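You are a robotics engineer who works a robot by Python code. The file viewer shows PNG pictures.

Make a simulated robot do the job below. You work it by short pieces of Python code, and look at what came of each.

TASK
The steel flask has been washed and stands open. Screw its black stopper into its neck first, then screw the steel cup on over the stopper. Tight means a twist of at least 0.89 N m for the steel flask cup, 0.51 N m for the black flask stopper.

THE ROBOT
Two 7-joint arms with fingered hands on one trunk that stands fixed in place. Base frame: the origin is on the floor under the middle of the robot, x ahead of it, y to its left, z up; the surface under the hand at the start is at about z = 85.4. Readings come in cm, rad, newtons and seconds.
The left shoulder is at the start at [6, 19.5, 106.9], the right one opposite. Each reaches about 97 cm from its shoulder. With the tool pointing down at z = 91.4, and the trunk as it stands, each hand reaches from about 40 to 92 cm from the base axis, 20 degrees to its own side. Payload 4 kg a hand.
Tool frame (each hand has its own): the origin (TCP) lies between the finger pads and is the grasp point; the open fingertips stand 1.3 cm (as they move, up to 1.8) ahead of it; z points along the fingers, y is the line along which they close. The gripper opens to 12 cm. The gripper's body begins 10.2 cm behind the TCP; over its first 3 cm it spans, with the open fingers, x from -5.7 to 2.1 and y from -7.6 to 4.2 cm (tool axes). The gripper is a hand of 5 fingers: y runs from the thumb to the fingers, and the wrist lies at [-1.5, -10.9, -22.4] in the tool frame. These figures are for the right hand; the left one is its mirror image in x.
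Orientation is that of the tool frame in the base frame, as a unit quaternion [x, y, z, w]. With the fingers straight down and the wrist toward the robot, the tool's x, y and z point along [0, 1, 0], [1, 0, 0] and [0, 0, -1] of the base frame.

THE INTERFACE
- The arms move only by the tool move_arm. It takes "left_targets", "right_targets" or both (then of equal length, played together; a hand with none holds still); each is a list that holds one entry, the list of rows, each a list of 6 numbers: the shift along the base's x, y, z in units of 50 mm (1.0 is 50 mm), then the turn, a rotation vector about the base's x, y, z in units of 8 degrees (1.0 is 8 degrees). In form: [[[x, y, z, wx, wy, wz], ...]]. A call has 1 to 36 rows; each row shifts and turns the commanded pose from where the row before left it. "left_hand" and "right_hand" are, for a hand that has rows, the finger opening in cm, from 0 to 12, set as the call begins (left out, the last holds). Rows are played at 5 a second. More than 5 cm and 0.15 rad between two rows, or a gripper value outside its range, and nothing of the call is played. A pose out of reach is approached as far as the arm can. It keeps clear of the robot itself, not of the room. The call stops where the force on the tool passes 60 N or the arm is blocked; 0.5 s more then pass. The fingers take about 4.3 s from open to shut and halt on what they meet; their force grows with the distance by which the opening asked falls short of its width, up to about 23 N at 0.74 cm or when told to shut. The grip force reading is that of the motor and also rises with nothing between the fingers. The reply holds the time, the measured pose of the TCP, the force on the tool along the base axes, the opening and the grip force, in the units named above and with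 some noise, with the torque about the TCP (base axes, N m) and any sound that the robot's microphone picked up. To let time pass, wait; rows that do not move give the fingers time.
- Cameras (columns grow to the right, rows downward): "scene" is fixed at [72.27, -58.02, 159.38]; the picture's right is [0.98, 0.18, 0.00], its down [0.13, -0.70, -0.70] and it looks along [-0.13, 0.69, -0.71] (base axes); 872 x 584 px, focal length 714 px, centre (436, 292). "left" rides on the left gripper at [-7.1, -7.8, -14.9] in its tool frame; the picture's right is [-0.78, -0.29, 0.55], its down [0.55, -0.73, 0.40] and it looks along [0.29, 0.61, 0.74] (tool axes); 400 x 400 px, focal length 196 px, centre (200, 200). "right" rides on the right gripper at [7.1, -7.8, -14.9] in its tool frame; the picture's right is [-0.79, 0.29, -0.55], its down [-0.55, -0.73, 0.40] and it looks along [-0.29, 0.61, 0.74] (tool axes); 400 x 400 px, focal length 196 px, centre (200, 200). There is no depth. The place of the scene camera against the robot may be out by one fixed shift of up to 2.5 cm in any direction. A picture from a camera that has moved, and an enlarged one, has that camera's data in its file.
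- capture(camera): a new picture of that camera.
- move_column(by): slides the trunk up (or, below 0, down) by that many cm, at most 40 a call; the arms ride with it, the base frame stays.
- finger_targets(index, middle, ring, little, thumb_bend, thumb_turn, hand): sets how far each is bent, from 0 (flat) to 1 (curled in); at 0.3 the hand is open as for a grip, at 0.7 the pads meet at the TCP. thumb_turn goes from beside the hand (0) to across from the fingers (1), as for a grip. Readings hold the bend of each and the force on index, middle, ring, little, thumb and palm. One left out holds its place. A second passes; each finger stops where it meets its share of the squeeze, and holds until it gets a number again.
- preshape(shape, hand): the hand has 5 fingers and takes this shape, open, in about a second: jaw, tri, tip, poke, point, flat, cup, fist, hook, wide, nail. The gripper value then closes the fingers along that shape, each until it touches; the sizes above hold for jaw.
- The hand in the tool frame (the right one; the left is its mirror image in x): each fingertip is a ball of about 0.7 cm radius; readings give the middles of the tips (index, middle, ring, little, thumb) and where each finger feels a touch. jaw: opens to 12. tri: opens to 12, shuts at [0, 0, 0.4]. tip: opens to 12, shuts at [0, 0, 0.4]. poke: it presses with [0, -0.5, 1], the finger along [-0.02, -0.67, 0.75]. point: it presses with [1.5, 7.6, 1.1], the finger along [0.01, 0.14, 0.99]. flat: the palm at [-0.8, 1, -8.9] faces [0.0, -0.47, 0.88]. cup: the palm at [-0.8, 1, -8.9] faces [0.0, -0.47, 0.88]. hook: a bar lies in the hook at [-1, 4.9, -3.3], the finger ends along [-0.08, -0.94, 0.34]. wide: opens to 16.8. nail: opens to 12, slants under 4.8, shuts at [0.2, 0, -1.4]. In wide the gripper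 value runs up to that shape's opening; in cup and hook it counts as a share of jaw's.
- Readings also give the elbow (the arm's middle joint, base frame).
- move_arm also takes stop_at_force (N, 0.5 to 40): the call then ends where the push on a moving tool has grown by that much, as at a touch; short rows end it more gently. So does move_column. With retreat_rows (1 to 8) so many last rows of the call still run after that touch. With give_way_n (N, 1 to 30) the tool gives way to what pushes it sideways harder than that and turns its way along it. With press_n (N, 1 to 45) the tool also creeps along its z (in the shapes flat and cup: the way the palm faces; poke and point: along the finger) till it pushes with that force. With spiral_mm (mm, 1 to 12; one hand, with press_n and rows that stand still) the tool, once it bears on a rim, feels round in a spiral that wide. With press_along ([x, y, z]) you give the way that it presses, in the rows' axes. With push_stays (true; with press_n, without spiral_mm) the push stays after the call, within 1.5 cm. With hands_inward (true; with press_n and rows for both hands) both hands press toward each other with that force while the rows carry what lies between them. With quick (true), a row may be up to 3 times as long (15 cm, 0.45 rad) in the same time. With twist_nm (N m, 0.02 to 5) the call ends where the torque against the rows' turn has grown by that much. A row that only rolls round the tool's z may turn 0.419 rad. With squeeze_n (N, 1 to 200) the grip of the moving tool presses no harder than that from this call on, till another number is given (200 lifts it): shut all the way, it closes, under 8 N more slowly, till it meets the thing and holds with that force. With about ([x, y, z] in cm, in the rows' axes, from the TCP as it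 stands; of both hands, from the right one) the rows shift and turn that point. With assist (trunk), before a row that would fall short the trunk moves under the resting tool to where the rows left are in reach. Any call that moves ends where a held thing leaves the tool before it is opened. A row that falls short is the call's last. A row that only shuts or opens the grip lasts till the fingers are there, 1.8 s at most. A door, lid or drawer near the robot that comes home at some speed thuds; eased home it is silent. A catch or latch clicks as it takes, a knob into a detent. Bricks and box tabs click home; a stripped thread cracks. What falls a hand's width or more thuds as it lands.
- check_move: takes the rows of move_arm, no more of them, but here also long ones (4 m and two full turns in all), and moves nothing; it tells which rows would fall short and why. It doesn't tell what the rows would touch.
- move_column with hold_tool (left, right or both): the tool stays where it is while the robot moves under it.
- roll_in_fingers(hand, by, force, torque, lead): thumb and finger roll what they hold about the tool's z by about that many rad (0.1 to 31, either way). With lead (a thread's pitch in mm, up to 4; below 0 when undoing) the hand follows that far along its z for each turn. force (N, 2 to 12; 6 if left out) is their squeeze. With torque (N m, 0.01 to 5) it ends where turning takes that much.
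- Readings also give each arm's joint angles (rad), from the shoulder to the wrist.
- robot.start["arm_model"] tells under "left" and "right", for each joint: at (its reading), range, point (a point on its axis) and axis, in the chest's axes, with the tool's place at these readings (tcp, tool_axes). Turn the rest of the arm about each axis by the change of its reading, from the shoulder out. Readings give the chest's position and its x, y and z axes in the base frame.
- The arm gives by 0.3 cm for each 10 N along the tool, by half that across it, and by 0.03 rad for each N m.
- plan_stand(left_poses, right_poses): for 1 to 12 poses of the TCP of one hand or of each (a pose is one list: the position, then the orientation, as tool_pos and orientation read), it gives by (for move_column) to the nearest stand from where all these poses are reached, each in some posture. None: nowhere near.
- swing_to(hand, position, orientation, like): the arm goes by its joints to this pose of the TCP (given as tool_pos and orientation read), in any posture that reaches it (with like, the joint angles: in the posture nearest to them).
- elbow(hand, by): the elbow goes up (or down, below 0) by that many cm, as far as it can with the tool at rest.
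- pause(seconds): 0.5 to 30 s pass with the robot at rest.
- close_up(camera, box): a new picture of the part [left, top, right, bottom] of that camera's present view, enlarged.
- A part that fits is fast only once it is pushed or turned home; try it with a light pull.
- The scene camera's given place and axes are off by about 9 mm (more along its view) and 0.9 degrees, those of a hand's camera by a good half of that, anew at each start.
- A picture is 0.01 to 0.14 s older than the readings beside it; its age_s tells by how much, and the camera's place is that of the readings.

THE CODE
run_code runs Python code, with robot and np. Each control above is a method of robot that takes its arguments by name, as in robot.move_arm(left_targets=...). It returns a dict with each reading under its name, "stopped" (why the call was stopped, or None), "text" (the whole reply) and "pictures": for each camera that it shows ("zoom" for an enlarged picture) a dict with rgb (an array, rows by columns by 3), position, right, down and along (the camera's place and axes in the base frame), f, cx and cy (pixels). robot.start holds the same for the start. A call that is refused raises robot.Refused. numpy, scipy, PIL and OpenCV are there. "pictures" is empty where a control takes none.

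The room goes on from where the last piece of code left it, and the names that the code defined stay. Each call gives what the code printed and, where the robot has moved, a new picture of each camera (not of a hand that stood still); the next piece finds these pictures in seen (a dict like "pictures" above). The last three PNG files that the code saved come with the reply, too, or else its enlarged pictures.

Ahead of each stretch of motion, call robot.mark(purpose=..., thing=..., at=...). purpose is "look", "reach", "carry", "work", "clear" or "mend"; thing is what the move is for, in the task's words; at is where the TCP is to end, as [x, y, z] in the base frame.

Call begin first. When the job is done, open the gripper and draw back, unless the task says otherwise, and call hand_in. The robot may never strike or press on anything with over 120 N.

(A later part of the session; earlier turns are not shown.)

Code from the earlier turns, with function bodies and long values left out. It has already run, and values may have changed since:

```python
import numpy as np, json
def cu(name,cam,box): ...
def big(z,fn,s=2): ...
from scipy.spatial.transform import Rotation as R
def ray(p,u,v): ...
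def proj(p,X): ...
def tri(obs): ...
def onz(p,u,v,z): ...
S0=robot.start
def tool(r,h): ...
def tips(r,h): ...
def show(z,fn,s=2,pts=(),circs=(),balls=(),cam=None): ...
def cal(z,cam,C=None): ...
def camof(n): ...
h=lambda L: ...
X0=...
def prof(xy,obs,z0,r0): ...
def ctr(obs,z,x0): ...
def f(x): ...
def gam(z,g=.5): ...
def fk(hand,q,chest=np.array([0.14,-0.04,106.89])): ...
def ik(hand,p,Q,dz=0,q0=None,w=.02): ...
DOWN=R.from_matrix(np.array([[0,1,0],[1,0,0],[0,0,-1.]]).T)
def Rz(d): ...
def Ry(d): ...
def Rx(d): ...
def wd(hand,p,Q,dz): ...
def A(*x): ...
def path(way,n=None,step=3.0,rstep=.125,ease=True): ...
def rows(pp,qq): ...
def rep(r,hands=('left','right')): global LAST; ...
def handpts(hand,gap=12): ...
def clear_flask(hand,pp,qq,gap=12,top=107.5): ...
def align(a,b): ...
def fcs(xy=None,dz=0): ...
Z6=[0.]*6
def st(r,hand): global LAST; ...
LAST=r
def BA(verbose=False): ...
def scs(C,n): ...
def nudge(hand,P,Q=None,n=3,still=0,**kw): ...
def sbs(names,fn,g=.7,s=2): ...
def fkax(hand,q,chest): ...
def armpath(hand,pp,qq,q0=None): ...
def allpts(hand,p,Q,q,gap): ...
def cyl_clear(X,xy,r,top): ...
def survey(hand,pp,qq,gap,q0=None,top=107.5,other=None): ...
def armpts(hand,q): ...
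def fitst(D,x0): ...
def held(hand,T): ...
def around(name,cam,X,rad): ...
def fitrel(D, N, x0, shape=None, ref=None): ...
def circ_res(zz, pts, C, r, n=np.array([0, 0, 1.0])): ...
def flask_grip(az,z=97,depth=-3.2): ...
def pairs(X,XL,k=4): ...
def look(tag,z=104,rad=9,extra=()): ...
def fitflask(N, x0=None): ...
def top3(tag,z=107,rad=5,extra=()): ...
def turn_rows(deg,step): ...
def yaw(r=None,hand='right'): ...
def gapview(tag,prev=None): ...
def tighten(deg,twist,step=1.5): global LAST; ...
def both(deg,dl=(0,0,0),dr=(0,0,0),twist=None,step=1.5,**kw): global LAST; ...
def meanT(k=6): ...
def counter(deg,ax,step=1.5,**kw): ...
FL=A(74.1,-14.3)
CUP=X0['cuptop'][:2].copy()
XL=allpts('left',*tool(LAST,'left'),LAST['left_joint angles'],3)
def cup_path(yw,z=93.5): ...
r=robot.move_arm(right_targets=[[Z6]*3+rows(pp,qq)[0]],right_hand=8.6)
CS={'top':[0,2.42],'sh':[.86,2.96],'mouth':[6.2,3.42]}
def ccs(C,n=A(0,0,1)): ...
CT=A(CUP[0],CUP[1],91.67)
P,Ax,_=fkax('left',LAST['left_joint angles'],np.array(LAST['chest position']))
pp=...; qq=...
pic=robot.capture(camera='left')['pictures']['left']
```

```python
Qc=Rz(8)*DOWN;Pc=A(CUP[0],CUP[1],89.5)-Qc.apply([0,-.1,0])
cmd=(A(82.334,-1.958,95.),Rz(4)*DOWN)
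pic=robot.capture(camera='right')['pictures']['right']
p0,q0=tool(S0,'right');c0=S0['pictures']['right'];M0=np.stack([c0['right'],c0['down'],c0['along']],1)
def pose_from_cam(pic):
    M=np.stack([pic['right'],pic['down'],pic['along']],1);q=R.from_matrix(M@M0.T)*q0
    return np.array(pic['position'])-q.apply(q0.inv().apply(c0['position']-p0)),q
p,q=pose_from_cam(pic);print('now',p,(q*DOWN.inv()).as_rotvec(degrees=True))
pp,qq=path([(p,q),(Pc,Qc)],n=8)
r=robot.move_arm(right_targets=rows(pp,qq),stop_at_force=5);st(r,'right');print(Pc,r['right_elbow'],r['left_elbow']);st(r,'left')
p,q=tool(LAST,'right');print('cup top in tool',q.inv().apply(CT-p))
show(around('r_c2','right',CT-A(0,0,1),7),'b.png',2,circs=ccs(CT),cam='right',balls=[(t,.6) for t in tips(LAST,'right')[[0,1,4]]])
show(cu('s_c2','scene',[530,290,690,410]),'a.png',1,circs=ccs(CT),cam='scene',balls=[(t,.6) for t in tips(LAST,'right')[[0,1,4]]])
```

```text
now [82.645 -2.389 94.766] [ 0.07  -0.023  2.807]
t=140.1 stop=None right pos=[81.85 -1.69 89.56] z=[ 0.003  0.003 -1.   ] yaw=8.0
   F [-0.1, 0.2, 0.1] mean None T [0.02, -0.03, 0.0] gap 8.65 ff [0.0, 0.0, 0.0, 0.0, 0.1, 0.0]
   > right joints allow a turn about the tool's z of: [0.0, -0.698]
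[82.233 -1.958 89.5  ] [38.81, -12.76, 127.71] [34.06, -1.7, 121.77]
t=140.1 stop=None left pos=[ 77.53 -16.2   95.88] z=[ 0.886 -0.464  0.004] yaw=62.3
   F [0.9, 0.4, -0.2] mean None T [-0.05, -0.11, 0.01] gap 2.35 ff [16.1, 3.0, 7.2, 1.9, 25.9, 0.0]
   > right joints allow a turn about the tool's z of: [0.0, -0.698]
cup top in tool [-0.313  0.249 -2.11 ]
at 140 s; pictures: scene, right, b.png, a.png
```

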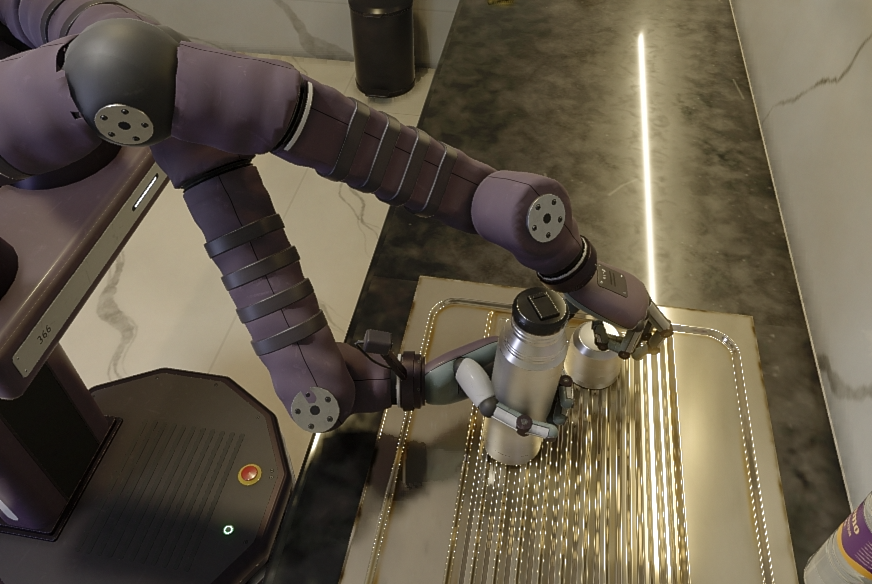

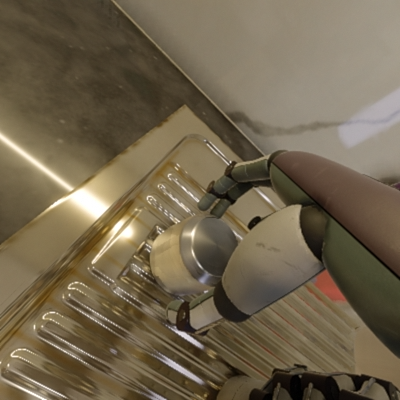

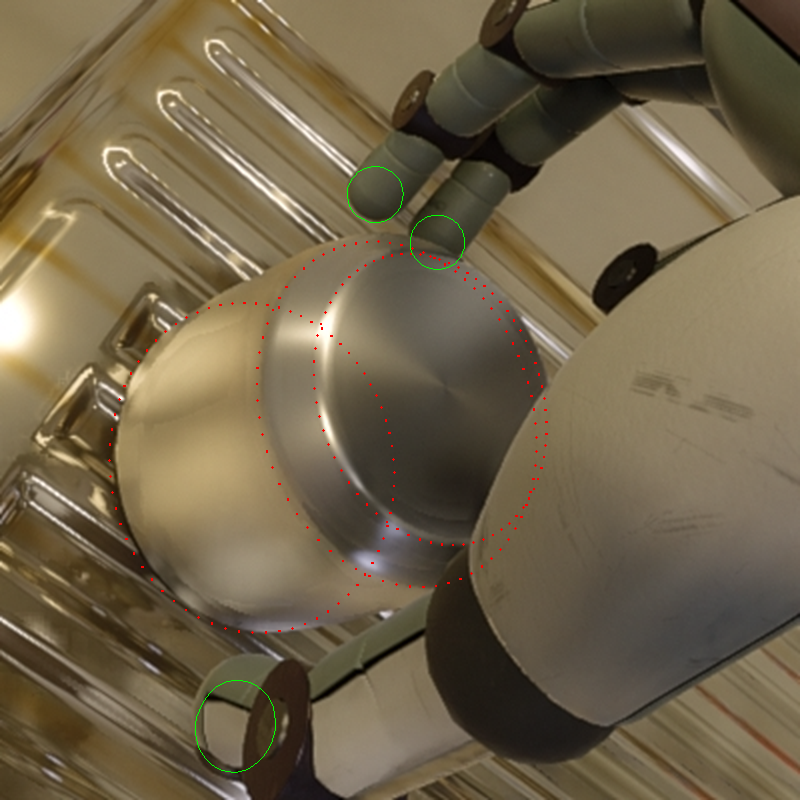

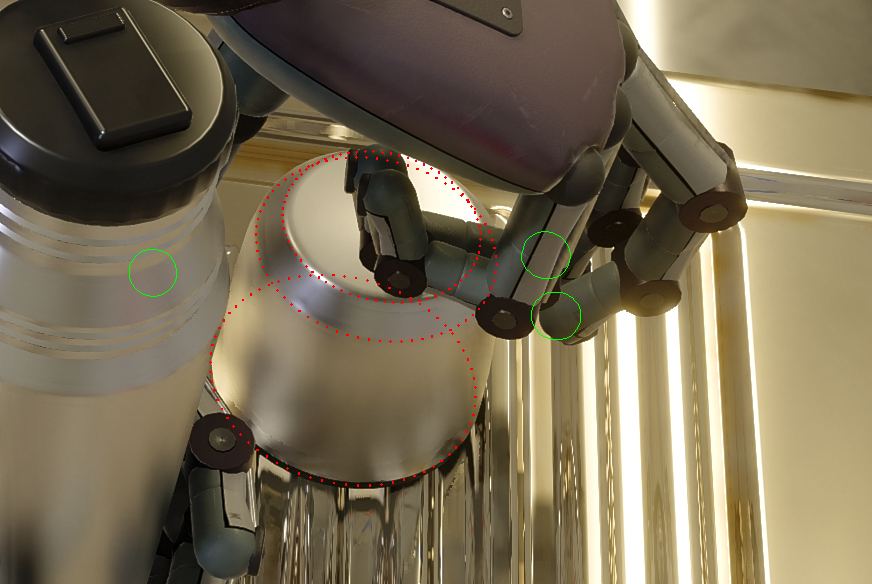

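```python
r=nudge('right',Pc+A(0,-.03,0),Qc,n=2,still=6,right_hand=0,squeeze_n=9);print(r['right_fingertips'],r.get('right_touch'))
p,q=tool(LAST,'right');print('cup top in tool',q.inv().apply(CT-p))
show(cu('r_c3','right',[120,180,260,320]),'b.png',2,circs=ccs(CT),cam='right',balls=[(t,.6) for t in tips(LAST,'right')[[0,1,4]]])
show(cu('s_c3','scene',[530,290,690,410]),'a.png',1,circs=ccs(CT),cam='scene')
show(cu('s_f3','scene',[460,275,620,485]),'c.png',2)
```

```text
t=142.4 stop=None right pos=[82.44 -1.95 89.47] z=[-0.     0.003 -1.   ] yaw=7.7
   F [0.4, 0.6, 0.3] mean [0.04, 0.07, 0.16] T [0.0, 0.03, 0.01] gap 5.77 ff [5.6, 4.7, 0.0, 0.1, 10.5, 0.1]
   > right joints allow a turn about the tool's z of: [0.0, -0.698]
[[0.85, 3.63, 0.46], [-0.85, 3.59, 0.5], [-2.38, -0.82, -7.56], [-3.8, -0.69, -8.27], [0.03, -3.93, 0.38]] [[0.91, 3.1, 0.53], [-0.7, 3.15, 0.47], None, None, [0.14, -3.29, 0.32]]
cup top in tool [ 0.025 -0.306 -2.2  ]
at 142 s; pictures: scene, right, b.png, a.png, c.png
```

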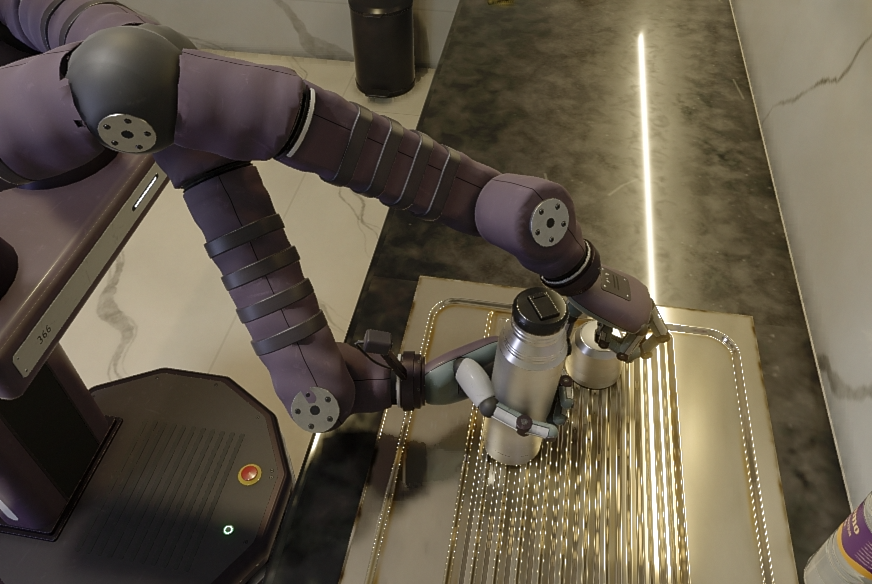

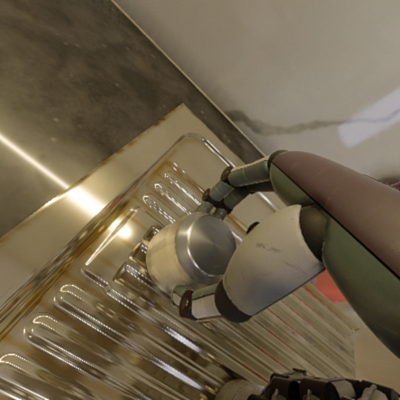

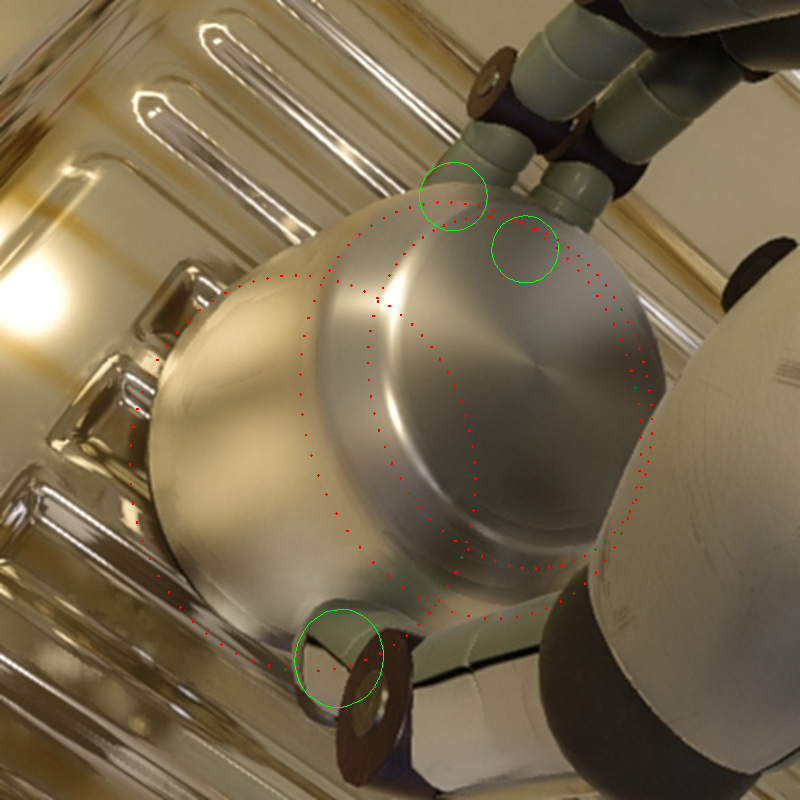

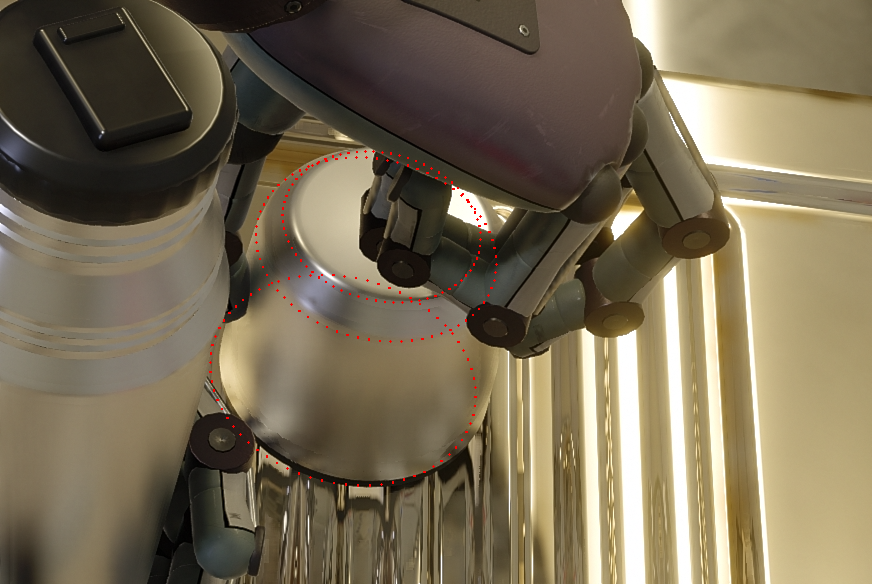

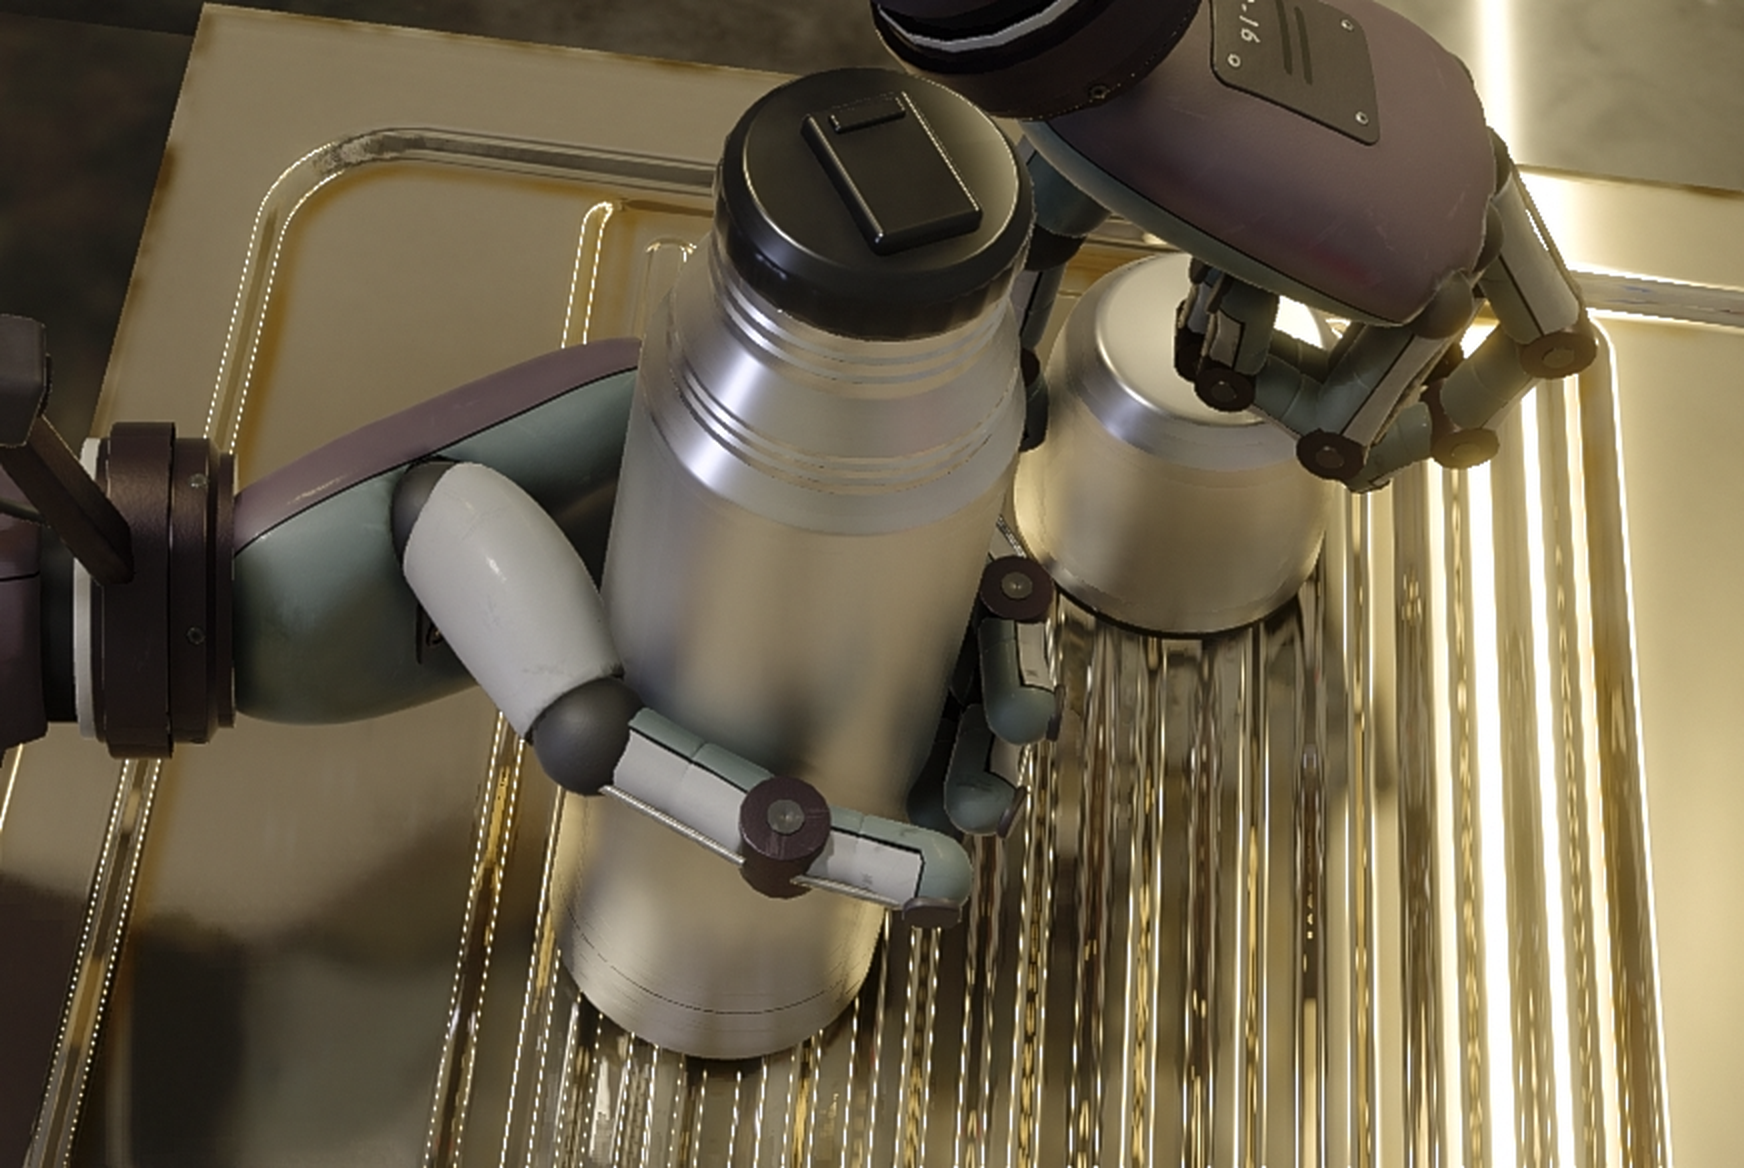

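```python
NF={'s_f3':[(103.34,3.38,h([(635,395),(690,482),(770,523),(860,534),(950,515),(1008,465),(1023,420)])),
            (87.25,3.43,h([(575,925),(640,988),(730,1013),(810,1000),(865,955)])),
            (85.43,3.42,h([(590,998),(650,1043),(725,1059),(800,1042),(850,1000)])),
            (107.56,2.57,h([(725,260),(780,315),(870,340),(960,327),(1012,283)]))],
    'l_c1':[(103.34,3.38,h([(465,250),(585,435)])),(107.38,2.54,h([(612,182),(716,300),(680,235)]))]}
xf=fitflask(NF)
FT=A(xf[0],xf[1],107.5+xf[2]);FB=A(xf[3],xf[4],85.43+xf[2]);FN=(FT-FB)/np.linalg.norm(FT-FB);print('axis',FN,np.degrees(np.arccos(FN[2])))
CUP_T=A(0,-.05,-2.2)
QO=align(A(0,0,1),FN)*Rz(55)*DOWN
PO_=FT+FN*(2.2+.8+6.2)-QO.apply(CUP_T);print(PO_)
p,q=tool(LAST,'right')
pp,qq=path([(p,q),(A(82.2,-2,103),Rz(10)*DOWN),(A(79.3,-6,113),Rz(22)*DOWN),(A(76.6,-10.4,115.8),Rz(38)*DOWN),(PO_,QO)],n=26)
survey('right',pp,qq,6,top=109.7,other=XL)
print([round(float(max(np.linalg.norm(x[:2]-FT[:2])-3.42-(3.42 if x[2]-4<104 else 2.7),x[2]-4-109.7)),1) for x in pp])
c=robot.check_move(right_targets=rows(pp,qq))['text'];print(c)
```

```text
flask top [ 74.185 -14.201] dz 0.1 foot [ 73.248 -14.133] maxres 0.12
axis [ 0.042 -0.003  0.999] 2.438975705152973
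[ 74.511 -14.182 114.594]
right flask [1.7 2.  2.6 2.7 3.  3.2 3.6 4.3 4.8 5.4 6.2 7.1 6.7 5.8 4.8 4.1 3.7 3.5 3.7 4.3 4.6 4.6 4.5 4.3 3.7 3.3 3.1]
right cup [-1.  -1.  -1.  -0.2  1.2  2.8  4.4  6.   7.6  9.2 10.7 12.4 14.  15.6 17.1 18.4 19.5 20.4 21.3 22.  22.5 22.6 22.7 22.6 22.5 22.3 22.2]
right top [ 1.8  2.4  3.6  5.3  6.9  8.6 10.2 11.8 13.4 14.9 16.5 18.2 19.8 21.4 22.9 24.2 25.3 26.2 27.1 27.8 28.1 28.  27.9 27.6 27.2 26.9 26.7]
right other [-0.9 -0.6  0.   0.6  1.2  1.8  2.3  2.8  3.2  3.6  4.2  5.1  6.1  7.3  8.5  9.6 10.6 11.8 13.  14.1 14.4 13.9 13.5 13.1 12.7 12.4 12.3]
q end [ 0.17  0.85  0.7   0.93 -0.44  1.13 -0.65]
[7.9, 7.9, 7.9, 7.9, 7.9, 7.9, 7.9, 7.8, 7.8, 7.8, 7.6, 7.2, 6.6, 6.5, 5.5, 4.6, 3.6, 2.5, 1.2, 1.8, 2.1, 2.1, 2.0, 1.7, 1.4, 1.1, 0.9]
every row is in reach
right fingertips at the last pose, as now bent (base frame): [[75.6, -10.8, 114.1], [77.0, -11.9, 114.1], [76.2, -16.3, 122.2], [77.4, -17.1, 122.9], [72.1, -17.5, 114.4]]
at 142 s; pictures: scene
```

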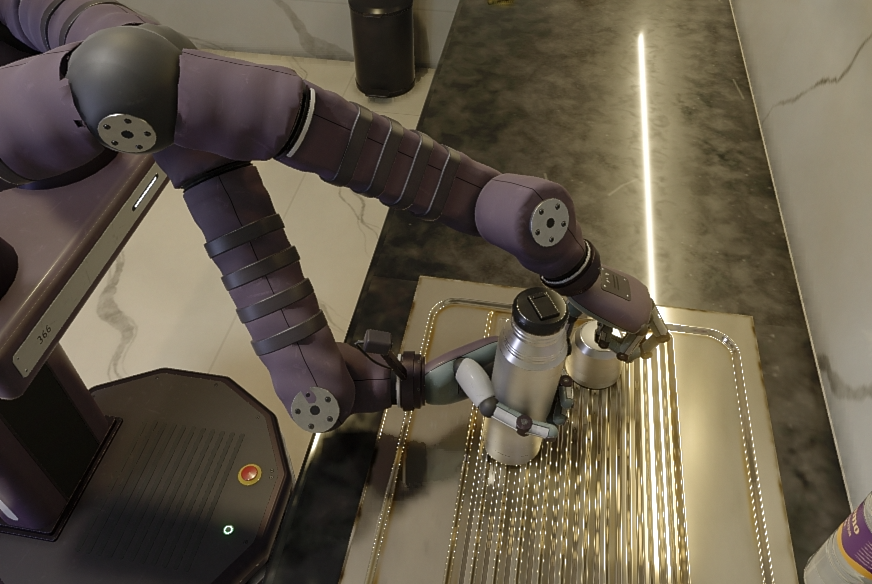

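```python
robot.mark(purpose="carry",thing="steel flask cup",at=[73.3,-14.1,108.0])
p,q=tool(LAST,'right');ppr,qqr=path([(p,q),(p+A(-.1,0,6),q)],n=8)
p,q=tool(LAST,'left');Rr=align(FN,A(0,0,1));piv=A(FB[0]+3.3,FB[1],85.43)
ppl,qql=path([(p,q),(piv+Rr.apply(p-piv),Rr*q)],n=8)
r=robot.move_arm(right_targets=rows(ppr,qqr),left_targets=rows(ppl,qql));st(r,'right');print(r['right_fingertips'],r.get('right_touch'));st(r,'left')
cu('r_c4','right',[120,180,260,320]);sbs(['r_c3','r_c4'],'b.png')
FL=FB[:2].copy()
show(cu('s_f4','scene',[460,275,620,485]),'c.png',2,circs=[fcs()[i] for i in(1,5,6,7)],cam='scene')
show(cu('l_f4','left',[180,50,400,270]),'a.png',2,circs=[fcs()[i] for i in(1,5)],cam='left')
```

```text
t=144.9 stop=None right pos=[82.12 -2.   95.69] z=[-0.     0.003 -1.   ] yaw=7.7
   F [0.2, -0.3, -1.1] mean None T [-0.02, -0.01, 0.03] gap 5.62 ff [4.8, 4.3, 0.0, 0.0, 9.0, 0.0]
   > left joints allow a turn about the tool's z of: [4.712, -1.047]
   > right joints allow a turn about the tool's z of: [0.175, -0.698]
[[0.91, 3.53, 0.48], [-0.85, 3.59, 0.5], [-2.46, -0.64, -7.78], [-3.8, -0.69, -8.27], [0.03, -3.93, 0.38]] [[0.88, 2.98, 0.51], [-0.65, 2.99, 0.49], None, None, [0.03, -3.45, 0.43]]
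t=144.9 stop=None left pos=[ 77.19 -16.33  95.95] z=[ 0.884 -0.465  0.042] yaw=62.3
   F [0.3, 0.6, 0.3] mean None T [-0.08, -0.01, 0.03] gap 2.35 ff [16.3, 2.8, 7.0, 1.9, 25.8, 0.0]
   > left joints allow a turn about the tool's z of: [4.712, -1.047]
   > right joints allow a turn about the tool's z of: [0.175, -0.698]
at 145 s; pictures: scene, right, left, b.png, c.png, a.png
```

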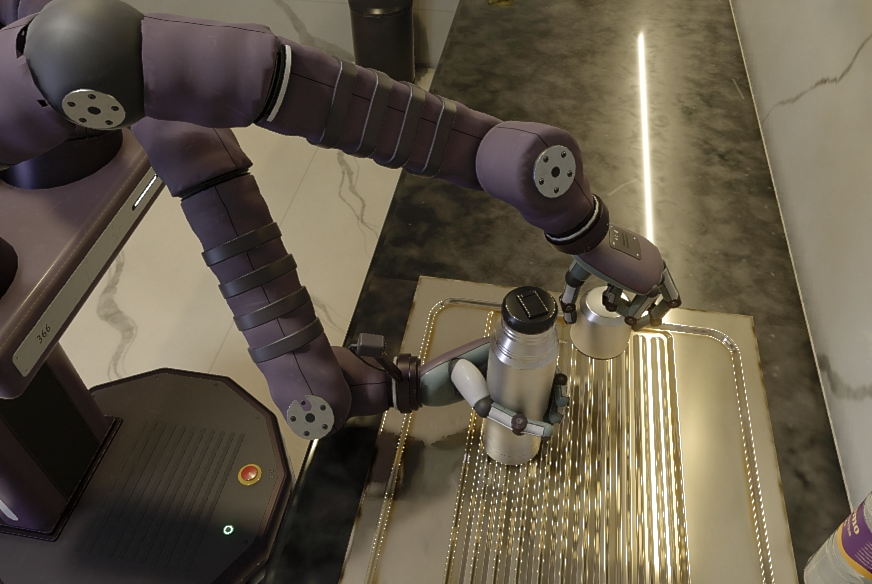

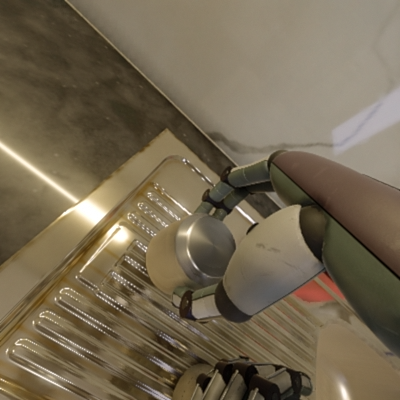

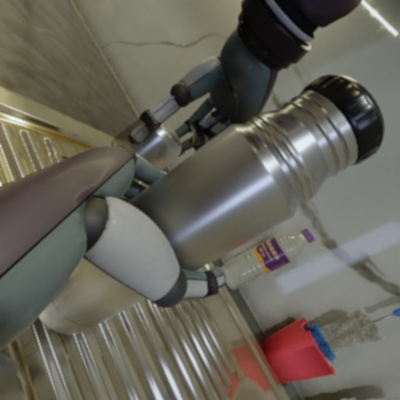

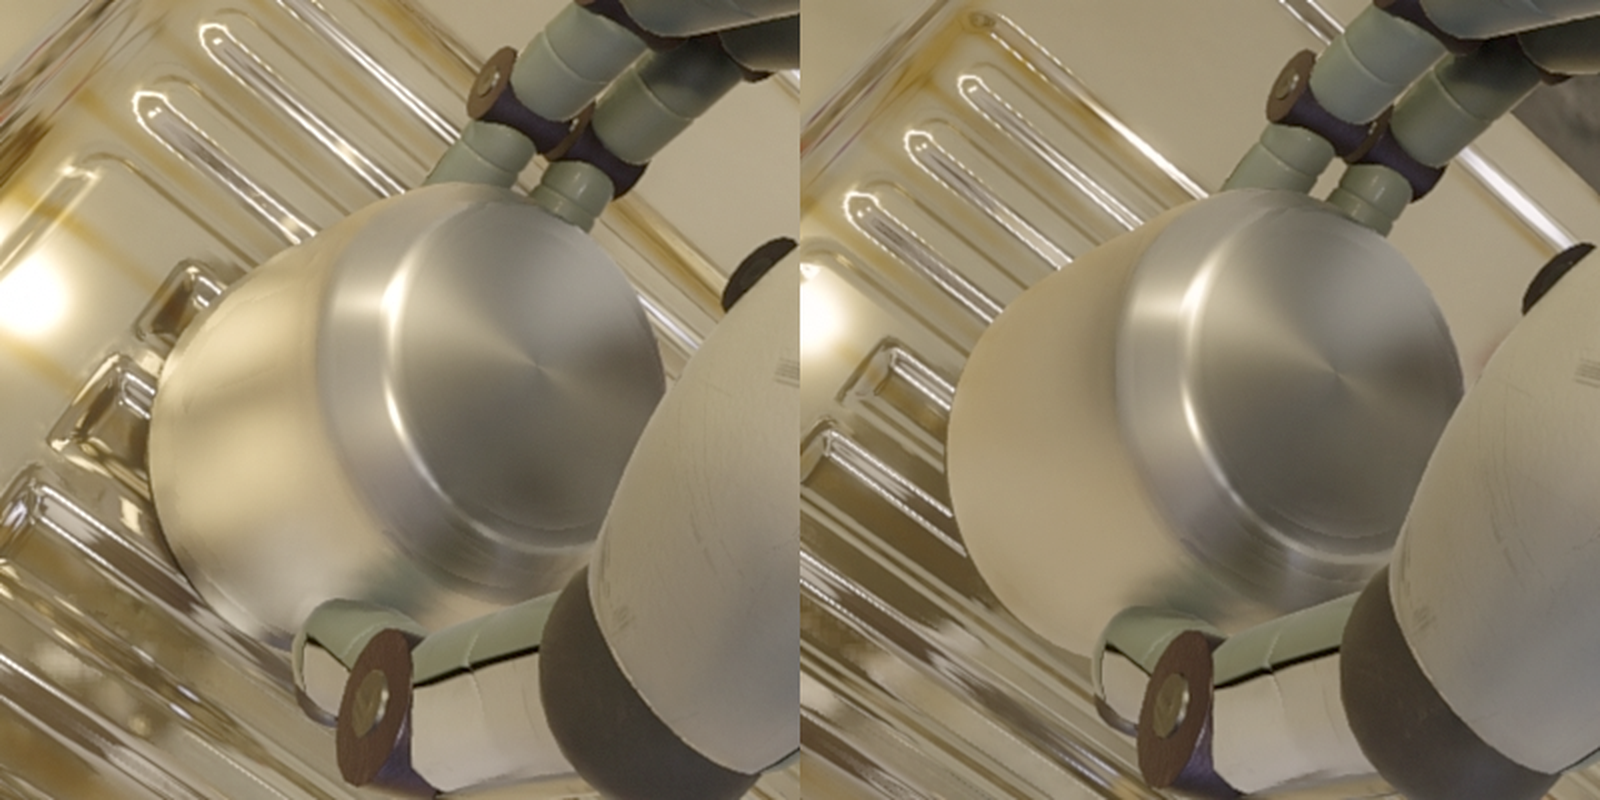

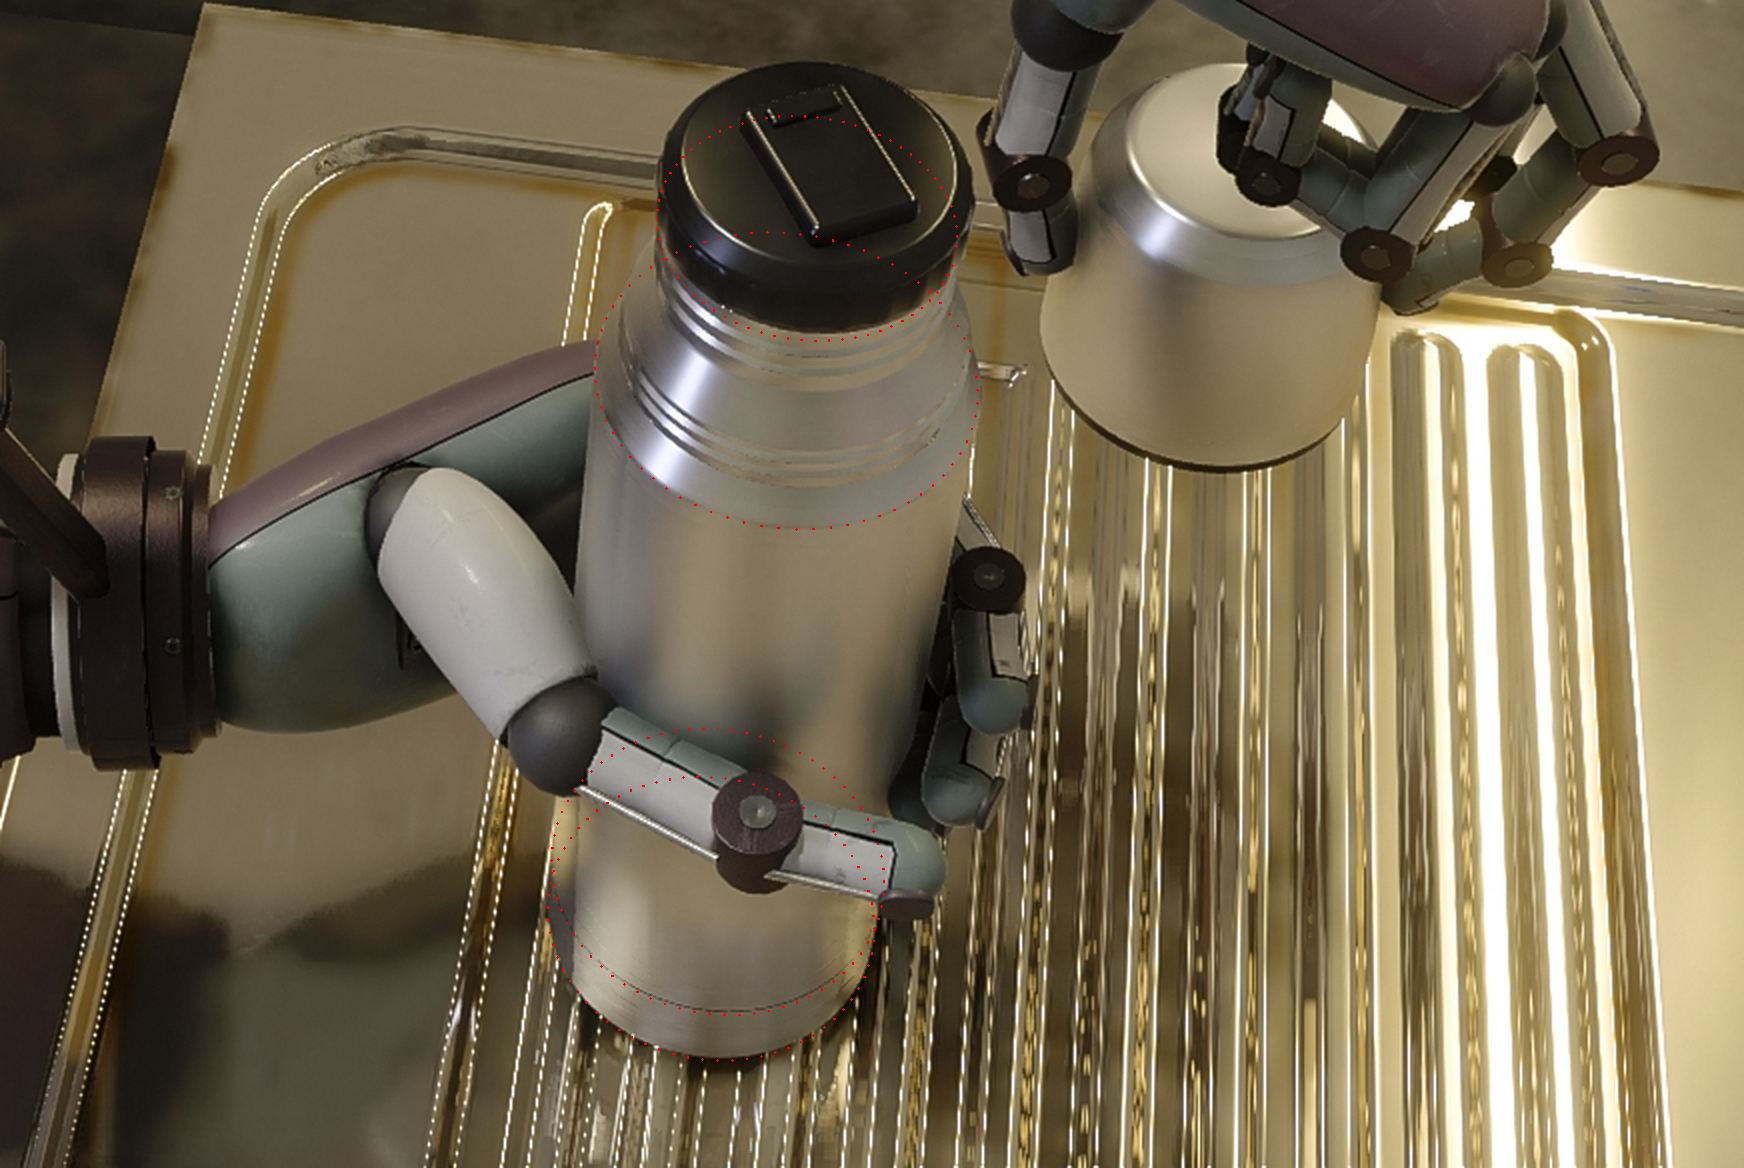

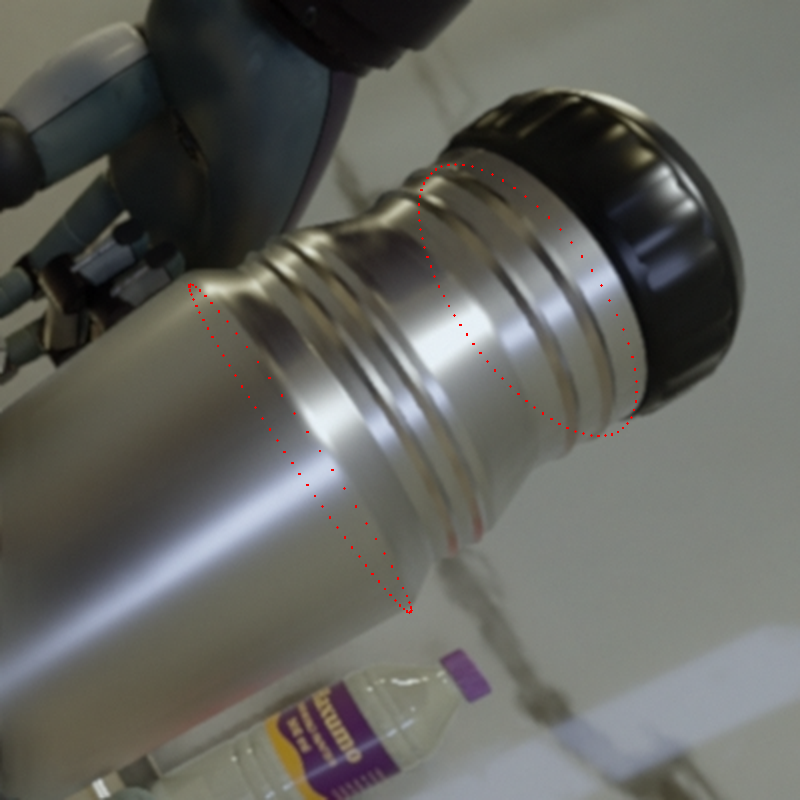

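```python
FL=A(73.25,-14.1);CUP_T=A(0,-.1,-2.2)
QO=Rz(55)*DOWN;PO_=A(FL[0],FL[1],116.6)-QO.apply(CUP_T)
p,q=tool(LAST,'right')
pp,qq=path([(p,q),(A(81.8,-2.2,104),Rz(11)*DOWN),(A(78.8,-5.6,113),Rz(22)*DOWN),(A(75.9,-10.2,115.8),Rz(38)*DOWN),(PO_,QO)],n=22)
print([round(float(max(np.linalg.norm(x[:2]-FL)-3.42-(3.42 if x[2]-4<104 else 2.7),x[2]-4-109.7)),1) for x in pp])
c=robot.check_move(right_targets=rows(pp,qq))['text'];assert c.startswith('every'),c
r=robot.move_arm(right_targets=rows(pp,qq));st(r,'right');print(PO_,r.get('right_touch'));st(r,'left')
def cupview(tag,z=110,rad=7):
    p,q=tool(LAST,'right');C=p+q.apply(CUP_T);n=-q.apply([0,0,1]);print('cup top',C,'mouth',C-n*6.2)
    show(around('s_'+tag,'scene',A(FL[0],FL[1],z),rad),'a.png',1,circs=ccs(C,n)+[fcs()[i] for i in(1,5)],cam='scene')
    show(around('r_'+tag,'right',A(FL[0],FL[1],z),rad+1.5),'b.png',2,circs=ccs(C,n)+[fcs()[i] for i in(1,5)],cam='right')
    show(cu('l_'+tag,'left',[180,10,400,230]),'c.png',2,circs=ccs(C,n)+[fcs()[i] for i in(1,5)],cam='left')
cupview('c5')
```

```text
[8.2, 8.2, 8.1, 8.1, 8.0, 7.9, 7.8, 7.5, 7.0, 7.0, 6.1, 5.1, 4.2, 3.1, 1.7, 1.7, 2.1, 2.1, 1.9, 1.6, 1.2, 0.9, 0.7]
t=150.3 stop=None right pos=[ 73.26 -14.22 114.23] z=[ 0.003  0.001 -1.   ] yaw=55.3
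   F [0.3, -0.8, -0.8] mean None T [0.02, -0.01, -0.02] gap 5.66 ff [5.7, 3.9, 0.0, 0.0, 9.9, 0.0]
   > right joints allow a turn about the tool's z of: [2.443, -0.524]
[ 73.307 -14.018 114.4  ] [[0.89, 3.03, 0.43], [-0.83, 2.98, 0.48], None, None, [0.1, -3.35, 0.48]]
t=150.3 stop=None left pos=[ 77.19 -16.36  95.94] z=[ 0.884 -0.467  0.04 ] yaw=62.2
   F [-0.8, 0.8, 1.4] mean None T [-0.01, -0.06, 0.0] gap 2.35 ff [16.4, 2.8, 7.1, 1.8, 25.8, 0.0]
   > right joints allow a turn about the tool's z of: [2.443, -0.524]
cup top [ 73.198 -14.305 116.43 ] mouth [ 73.213 -14.297 110.23 ]
at 150 s; pictures: scene, right, a.png, b.png, c.png
```

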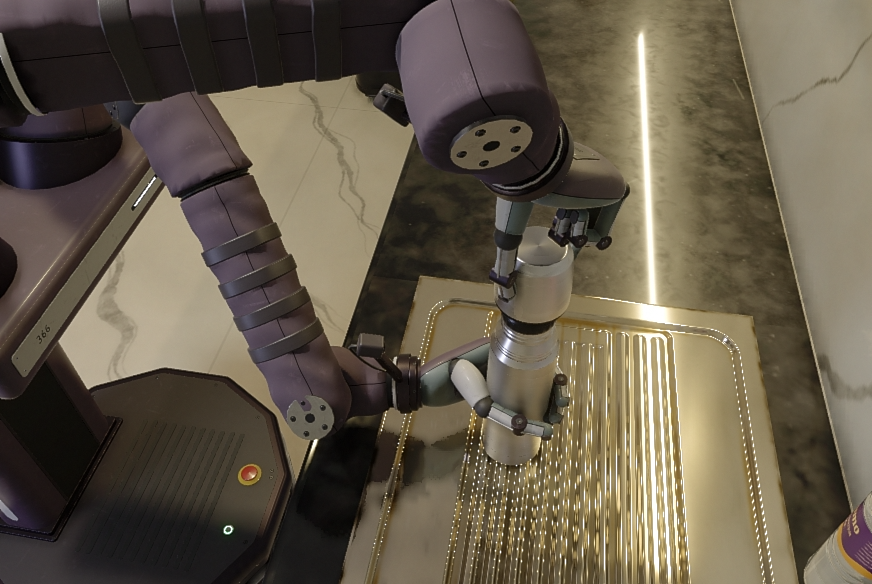

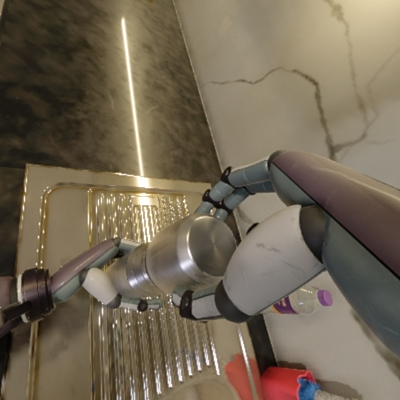

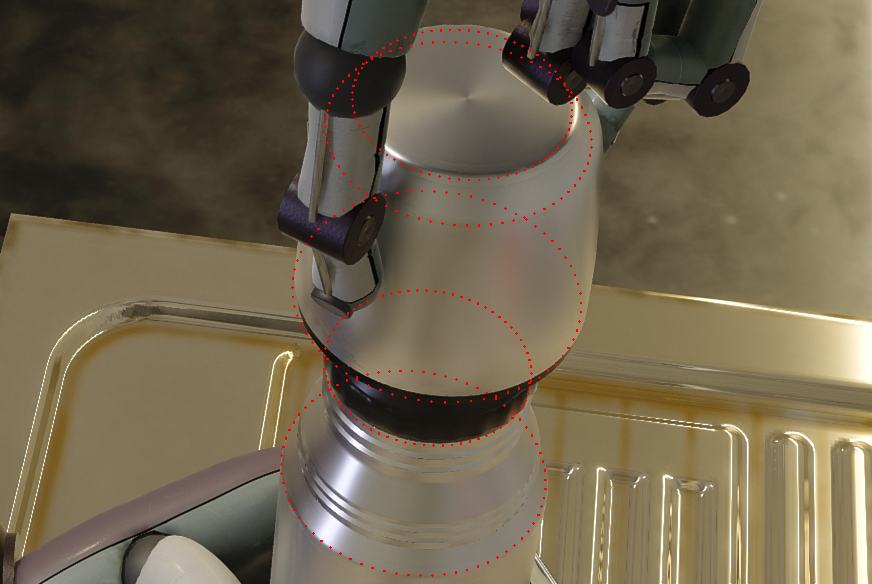

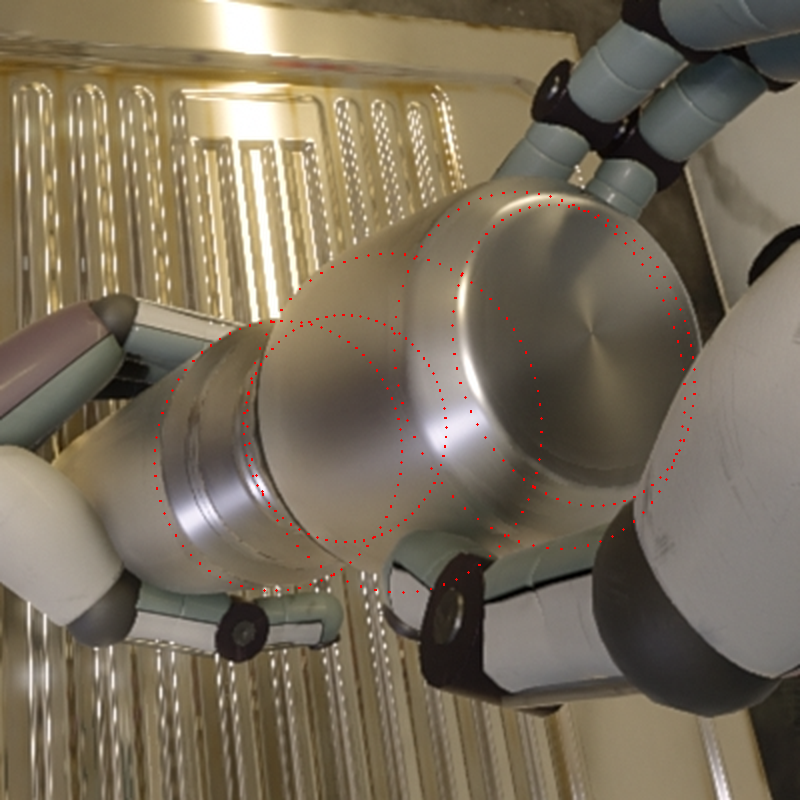

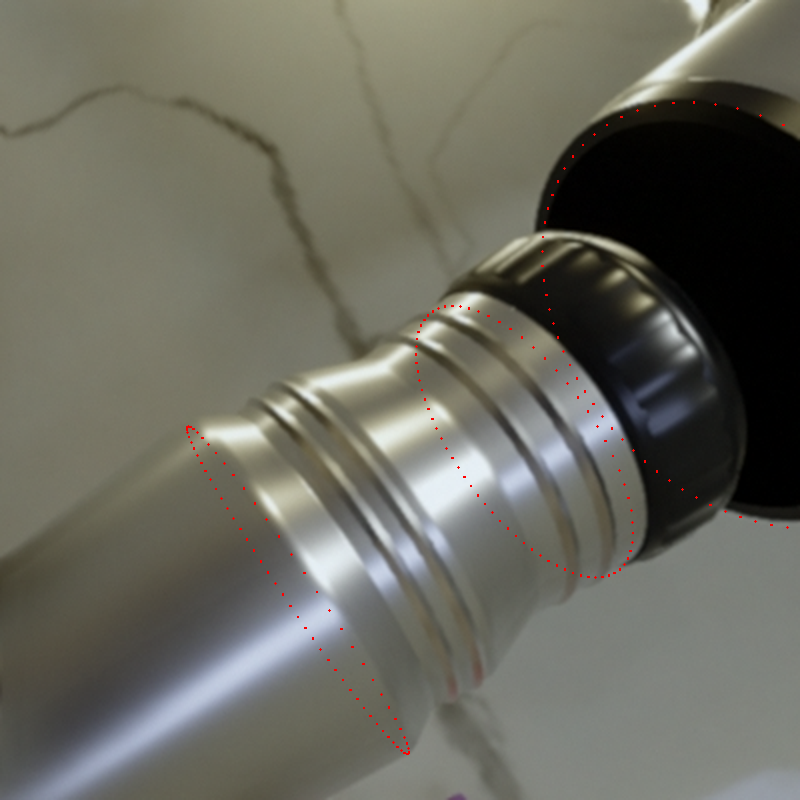

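```python
rw=[[-.001,0,-.09,0,0,15/8/10]]*10+[[0,0,-.03,0,0,0]]*16
r=robot.move_arm(right_targets=[rw],stop_at_force=3);st(r,'right');print(r.get('right_touch'));st(r,'left')
cupview('c6',z=106)
```

```text
t=155.2 stop=stopped in row 22 (right hand): the force on the tool changed by as much as was asked; the commanded pose now lies on the row's line, as far along as the tool got right pos=[ 73.11 -14.09 108.63] z=[ 0.     0.002 -1.   ] yaw=70.1
   F [-0.5, 0.7, 1.4] mean None T [0.03, -0.02, 0.0] gap 5.68 ff [5.6, 5.4, 0.1, 0.1, 10.7, 0.0]
   > right joints allow a turn about the tool's z of: [2.793, -0.349]
   > stopped in row 22 (right hand): the force on the tool changed by as much as was asked; the commanded pose now lies on the row's line, as far along as the tool got
[[0.94, 3.06, 0.61], [-0.68, 3.1, 0.53], None, None, [0.05, -3.38, 0.33]]
t=155.2 stop=stopped in row 22 (right hand): the force on the tool changed by as much as was asked; the commanded pose now lies on the row's line, as far along as the tool got left pos=[ 77.19 -16.37  95.94] z=[ 0.884 -0.465  0.042] yaw=62.3
   F [0.3, 0.7, -0.1] mean None T [-0.02, -0.03, -0.05] gap 2.35 ff [16.5, 2.9, 7.3, 1.7, 25.9, 0.0]
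   > right joints allow a turn about the tool's z of: [2.793, -0.349]
   > stopped in row 22 (right hand): the force on the tool changed by as much as was asked; the commanded pose now lies on the row's line, as far along as the tool got
cup top [ 73.075 -14.188 110.83 ] mouth [ 73.077 -14.176 104.63 ]
at 155 s; pictures: scene, right, a.png, b.png, c.png
```

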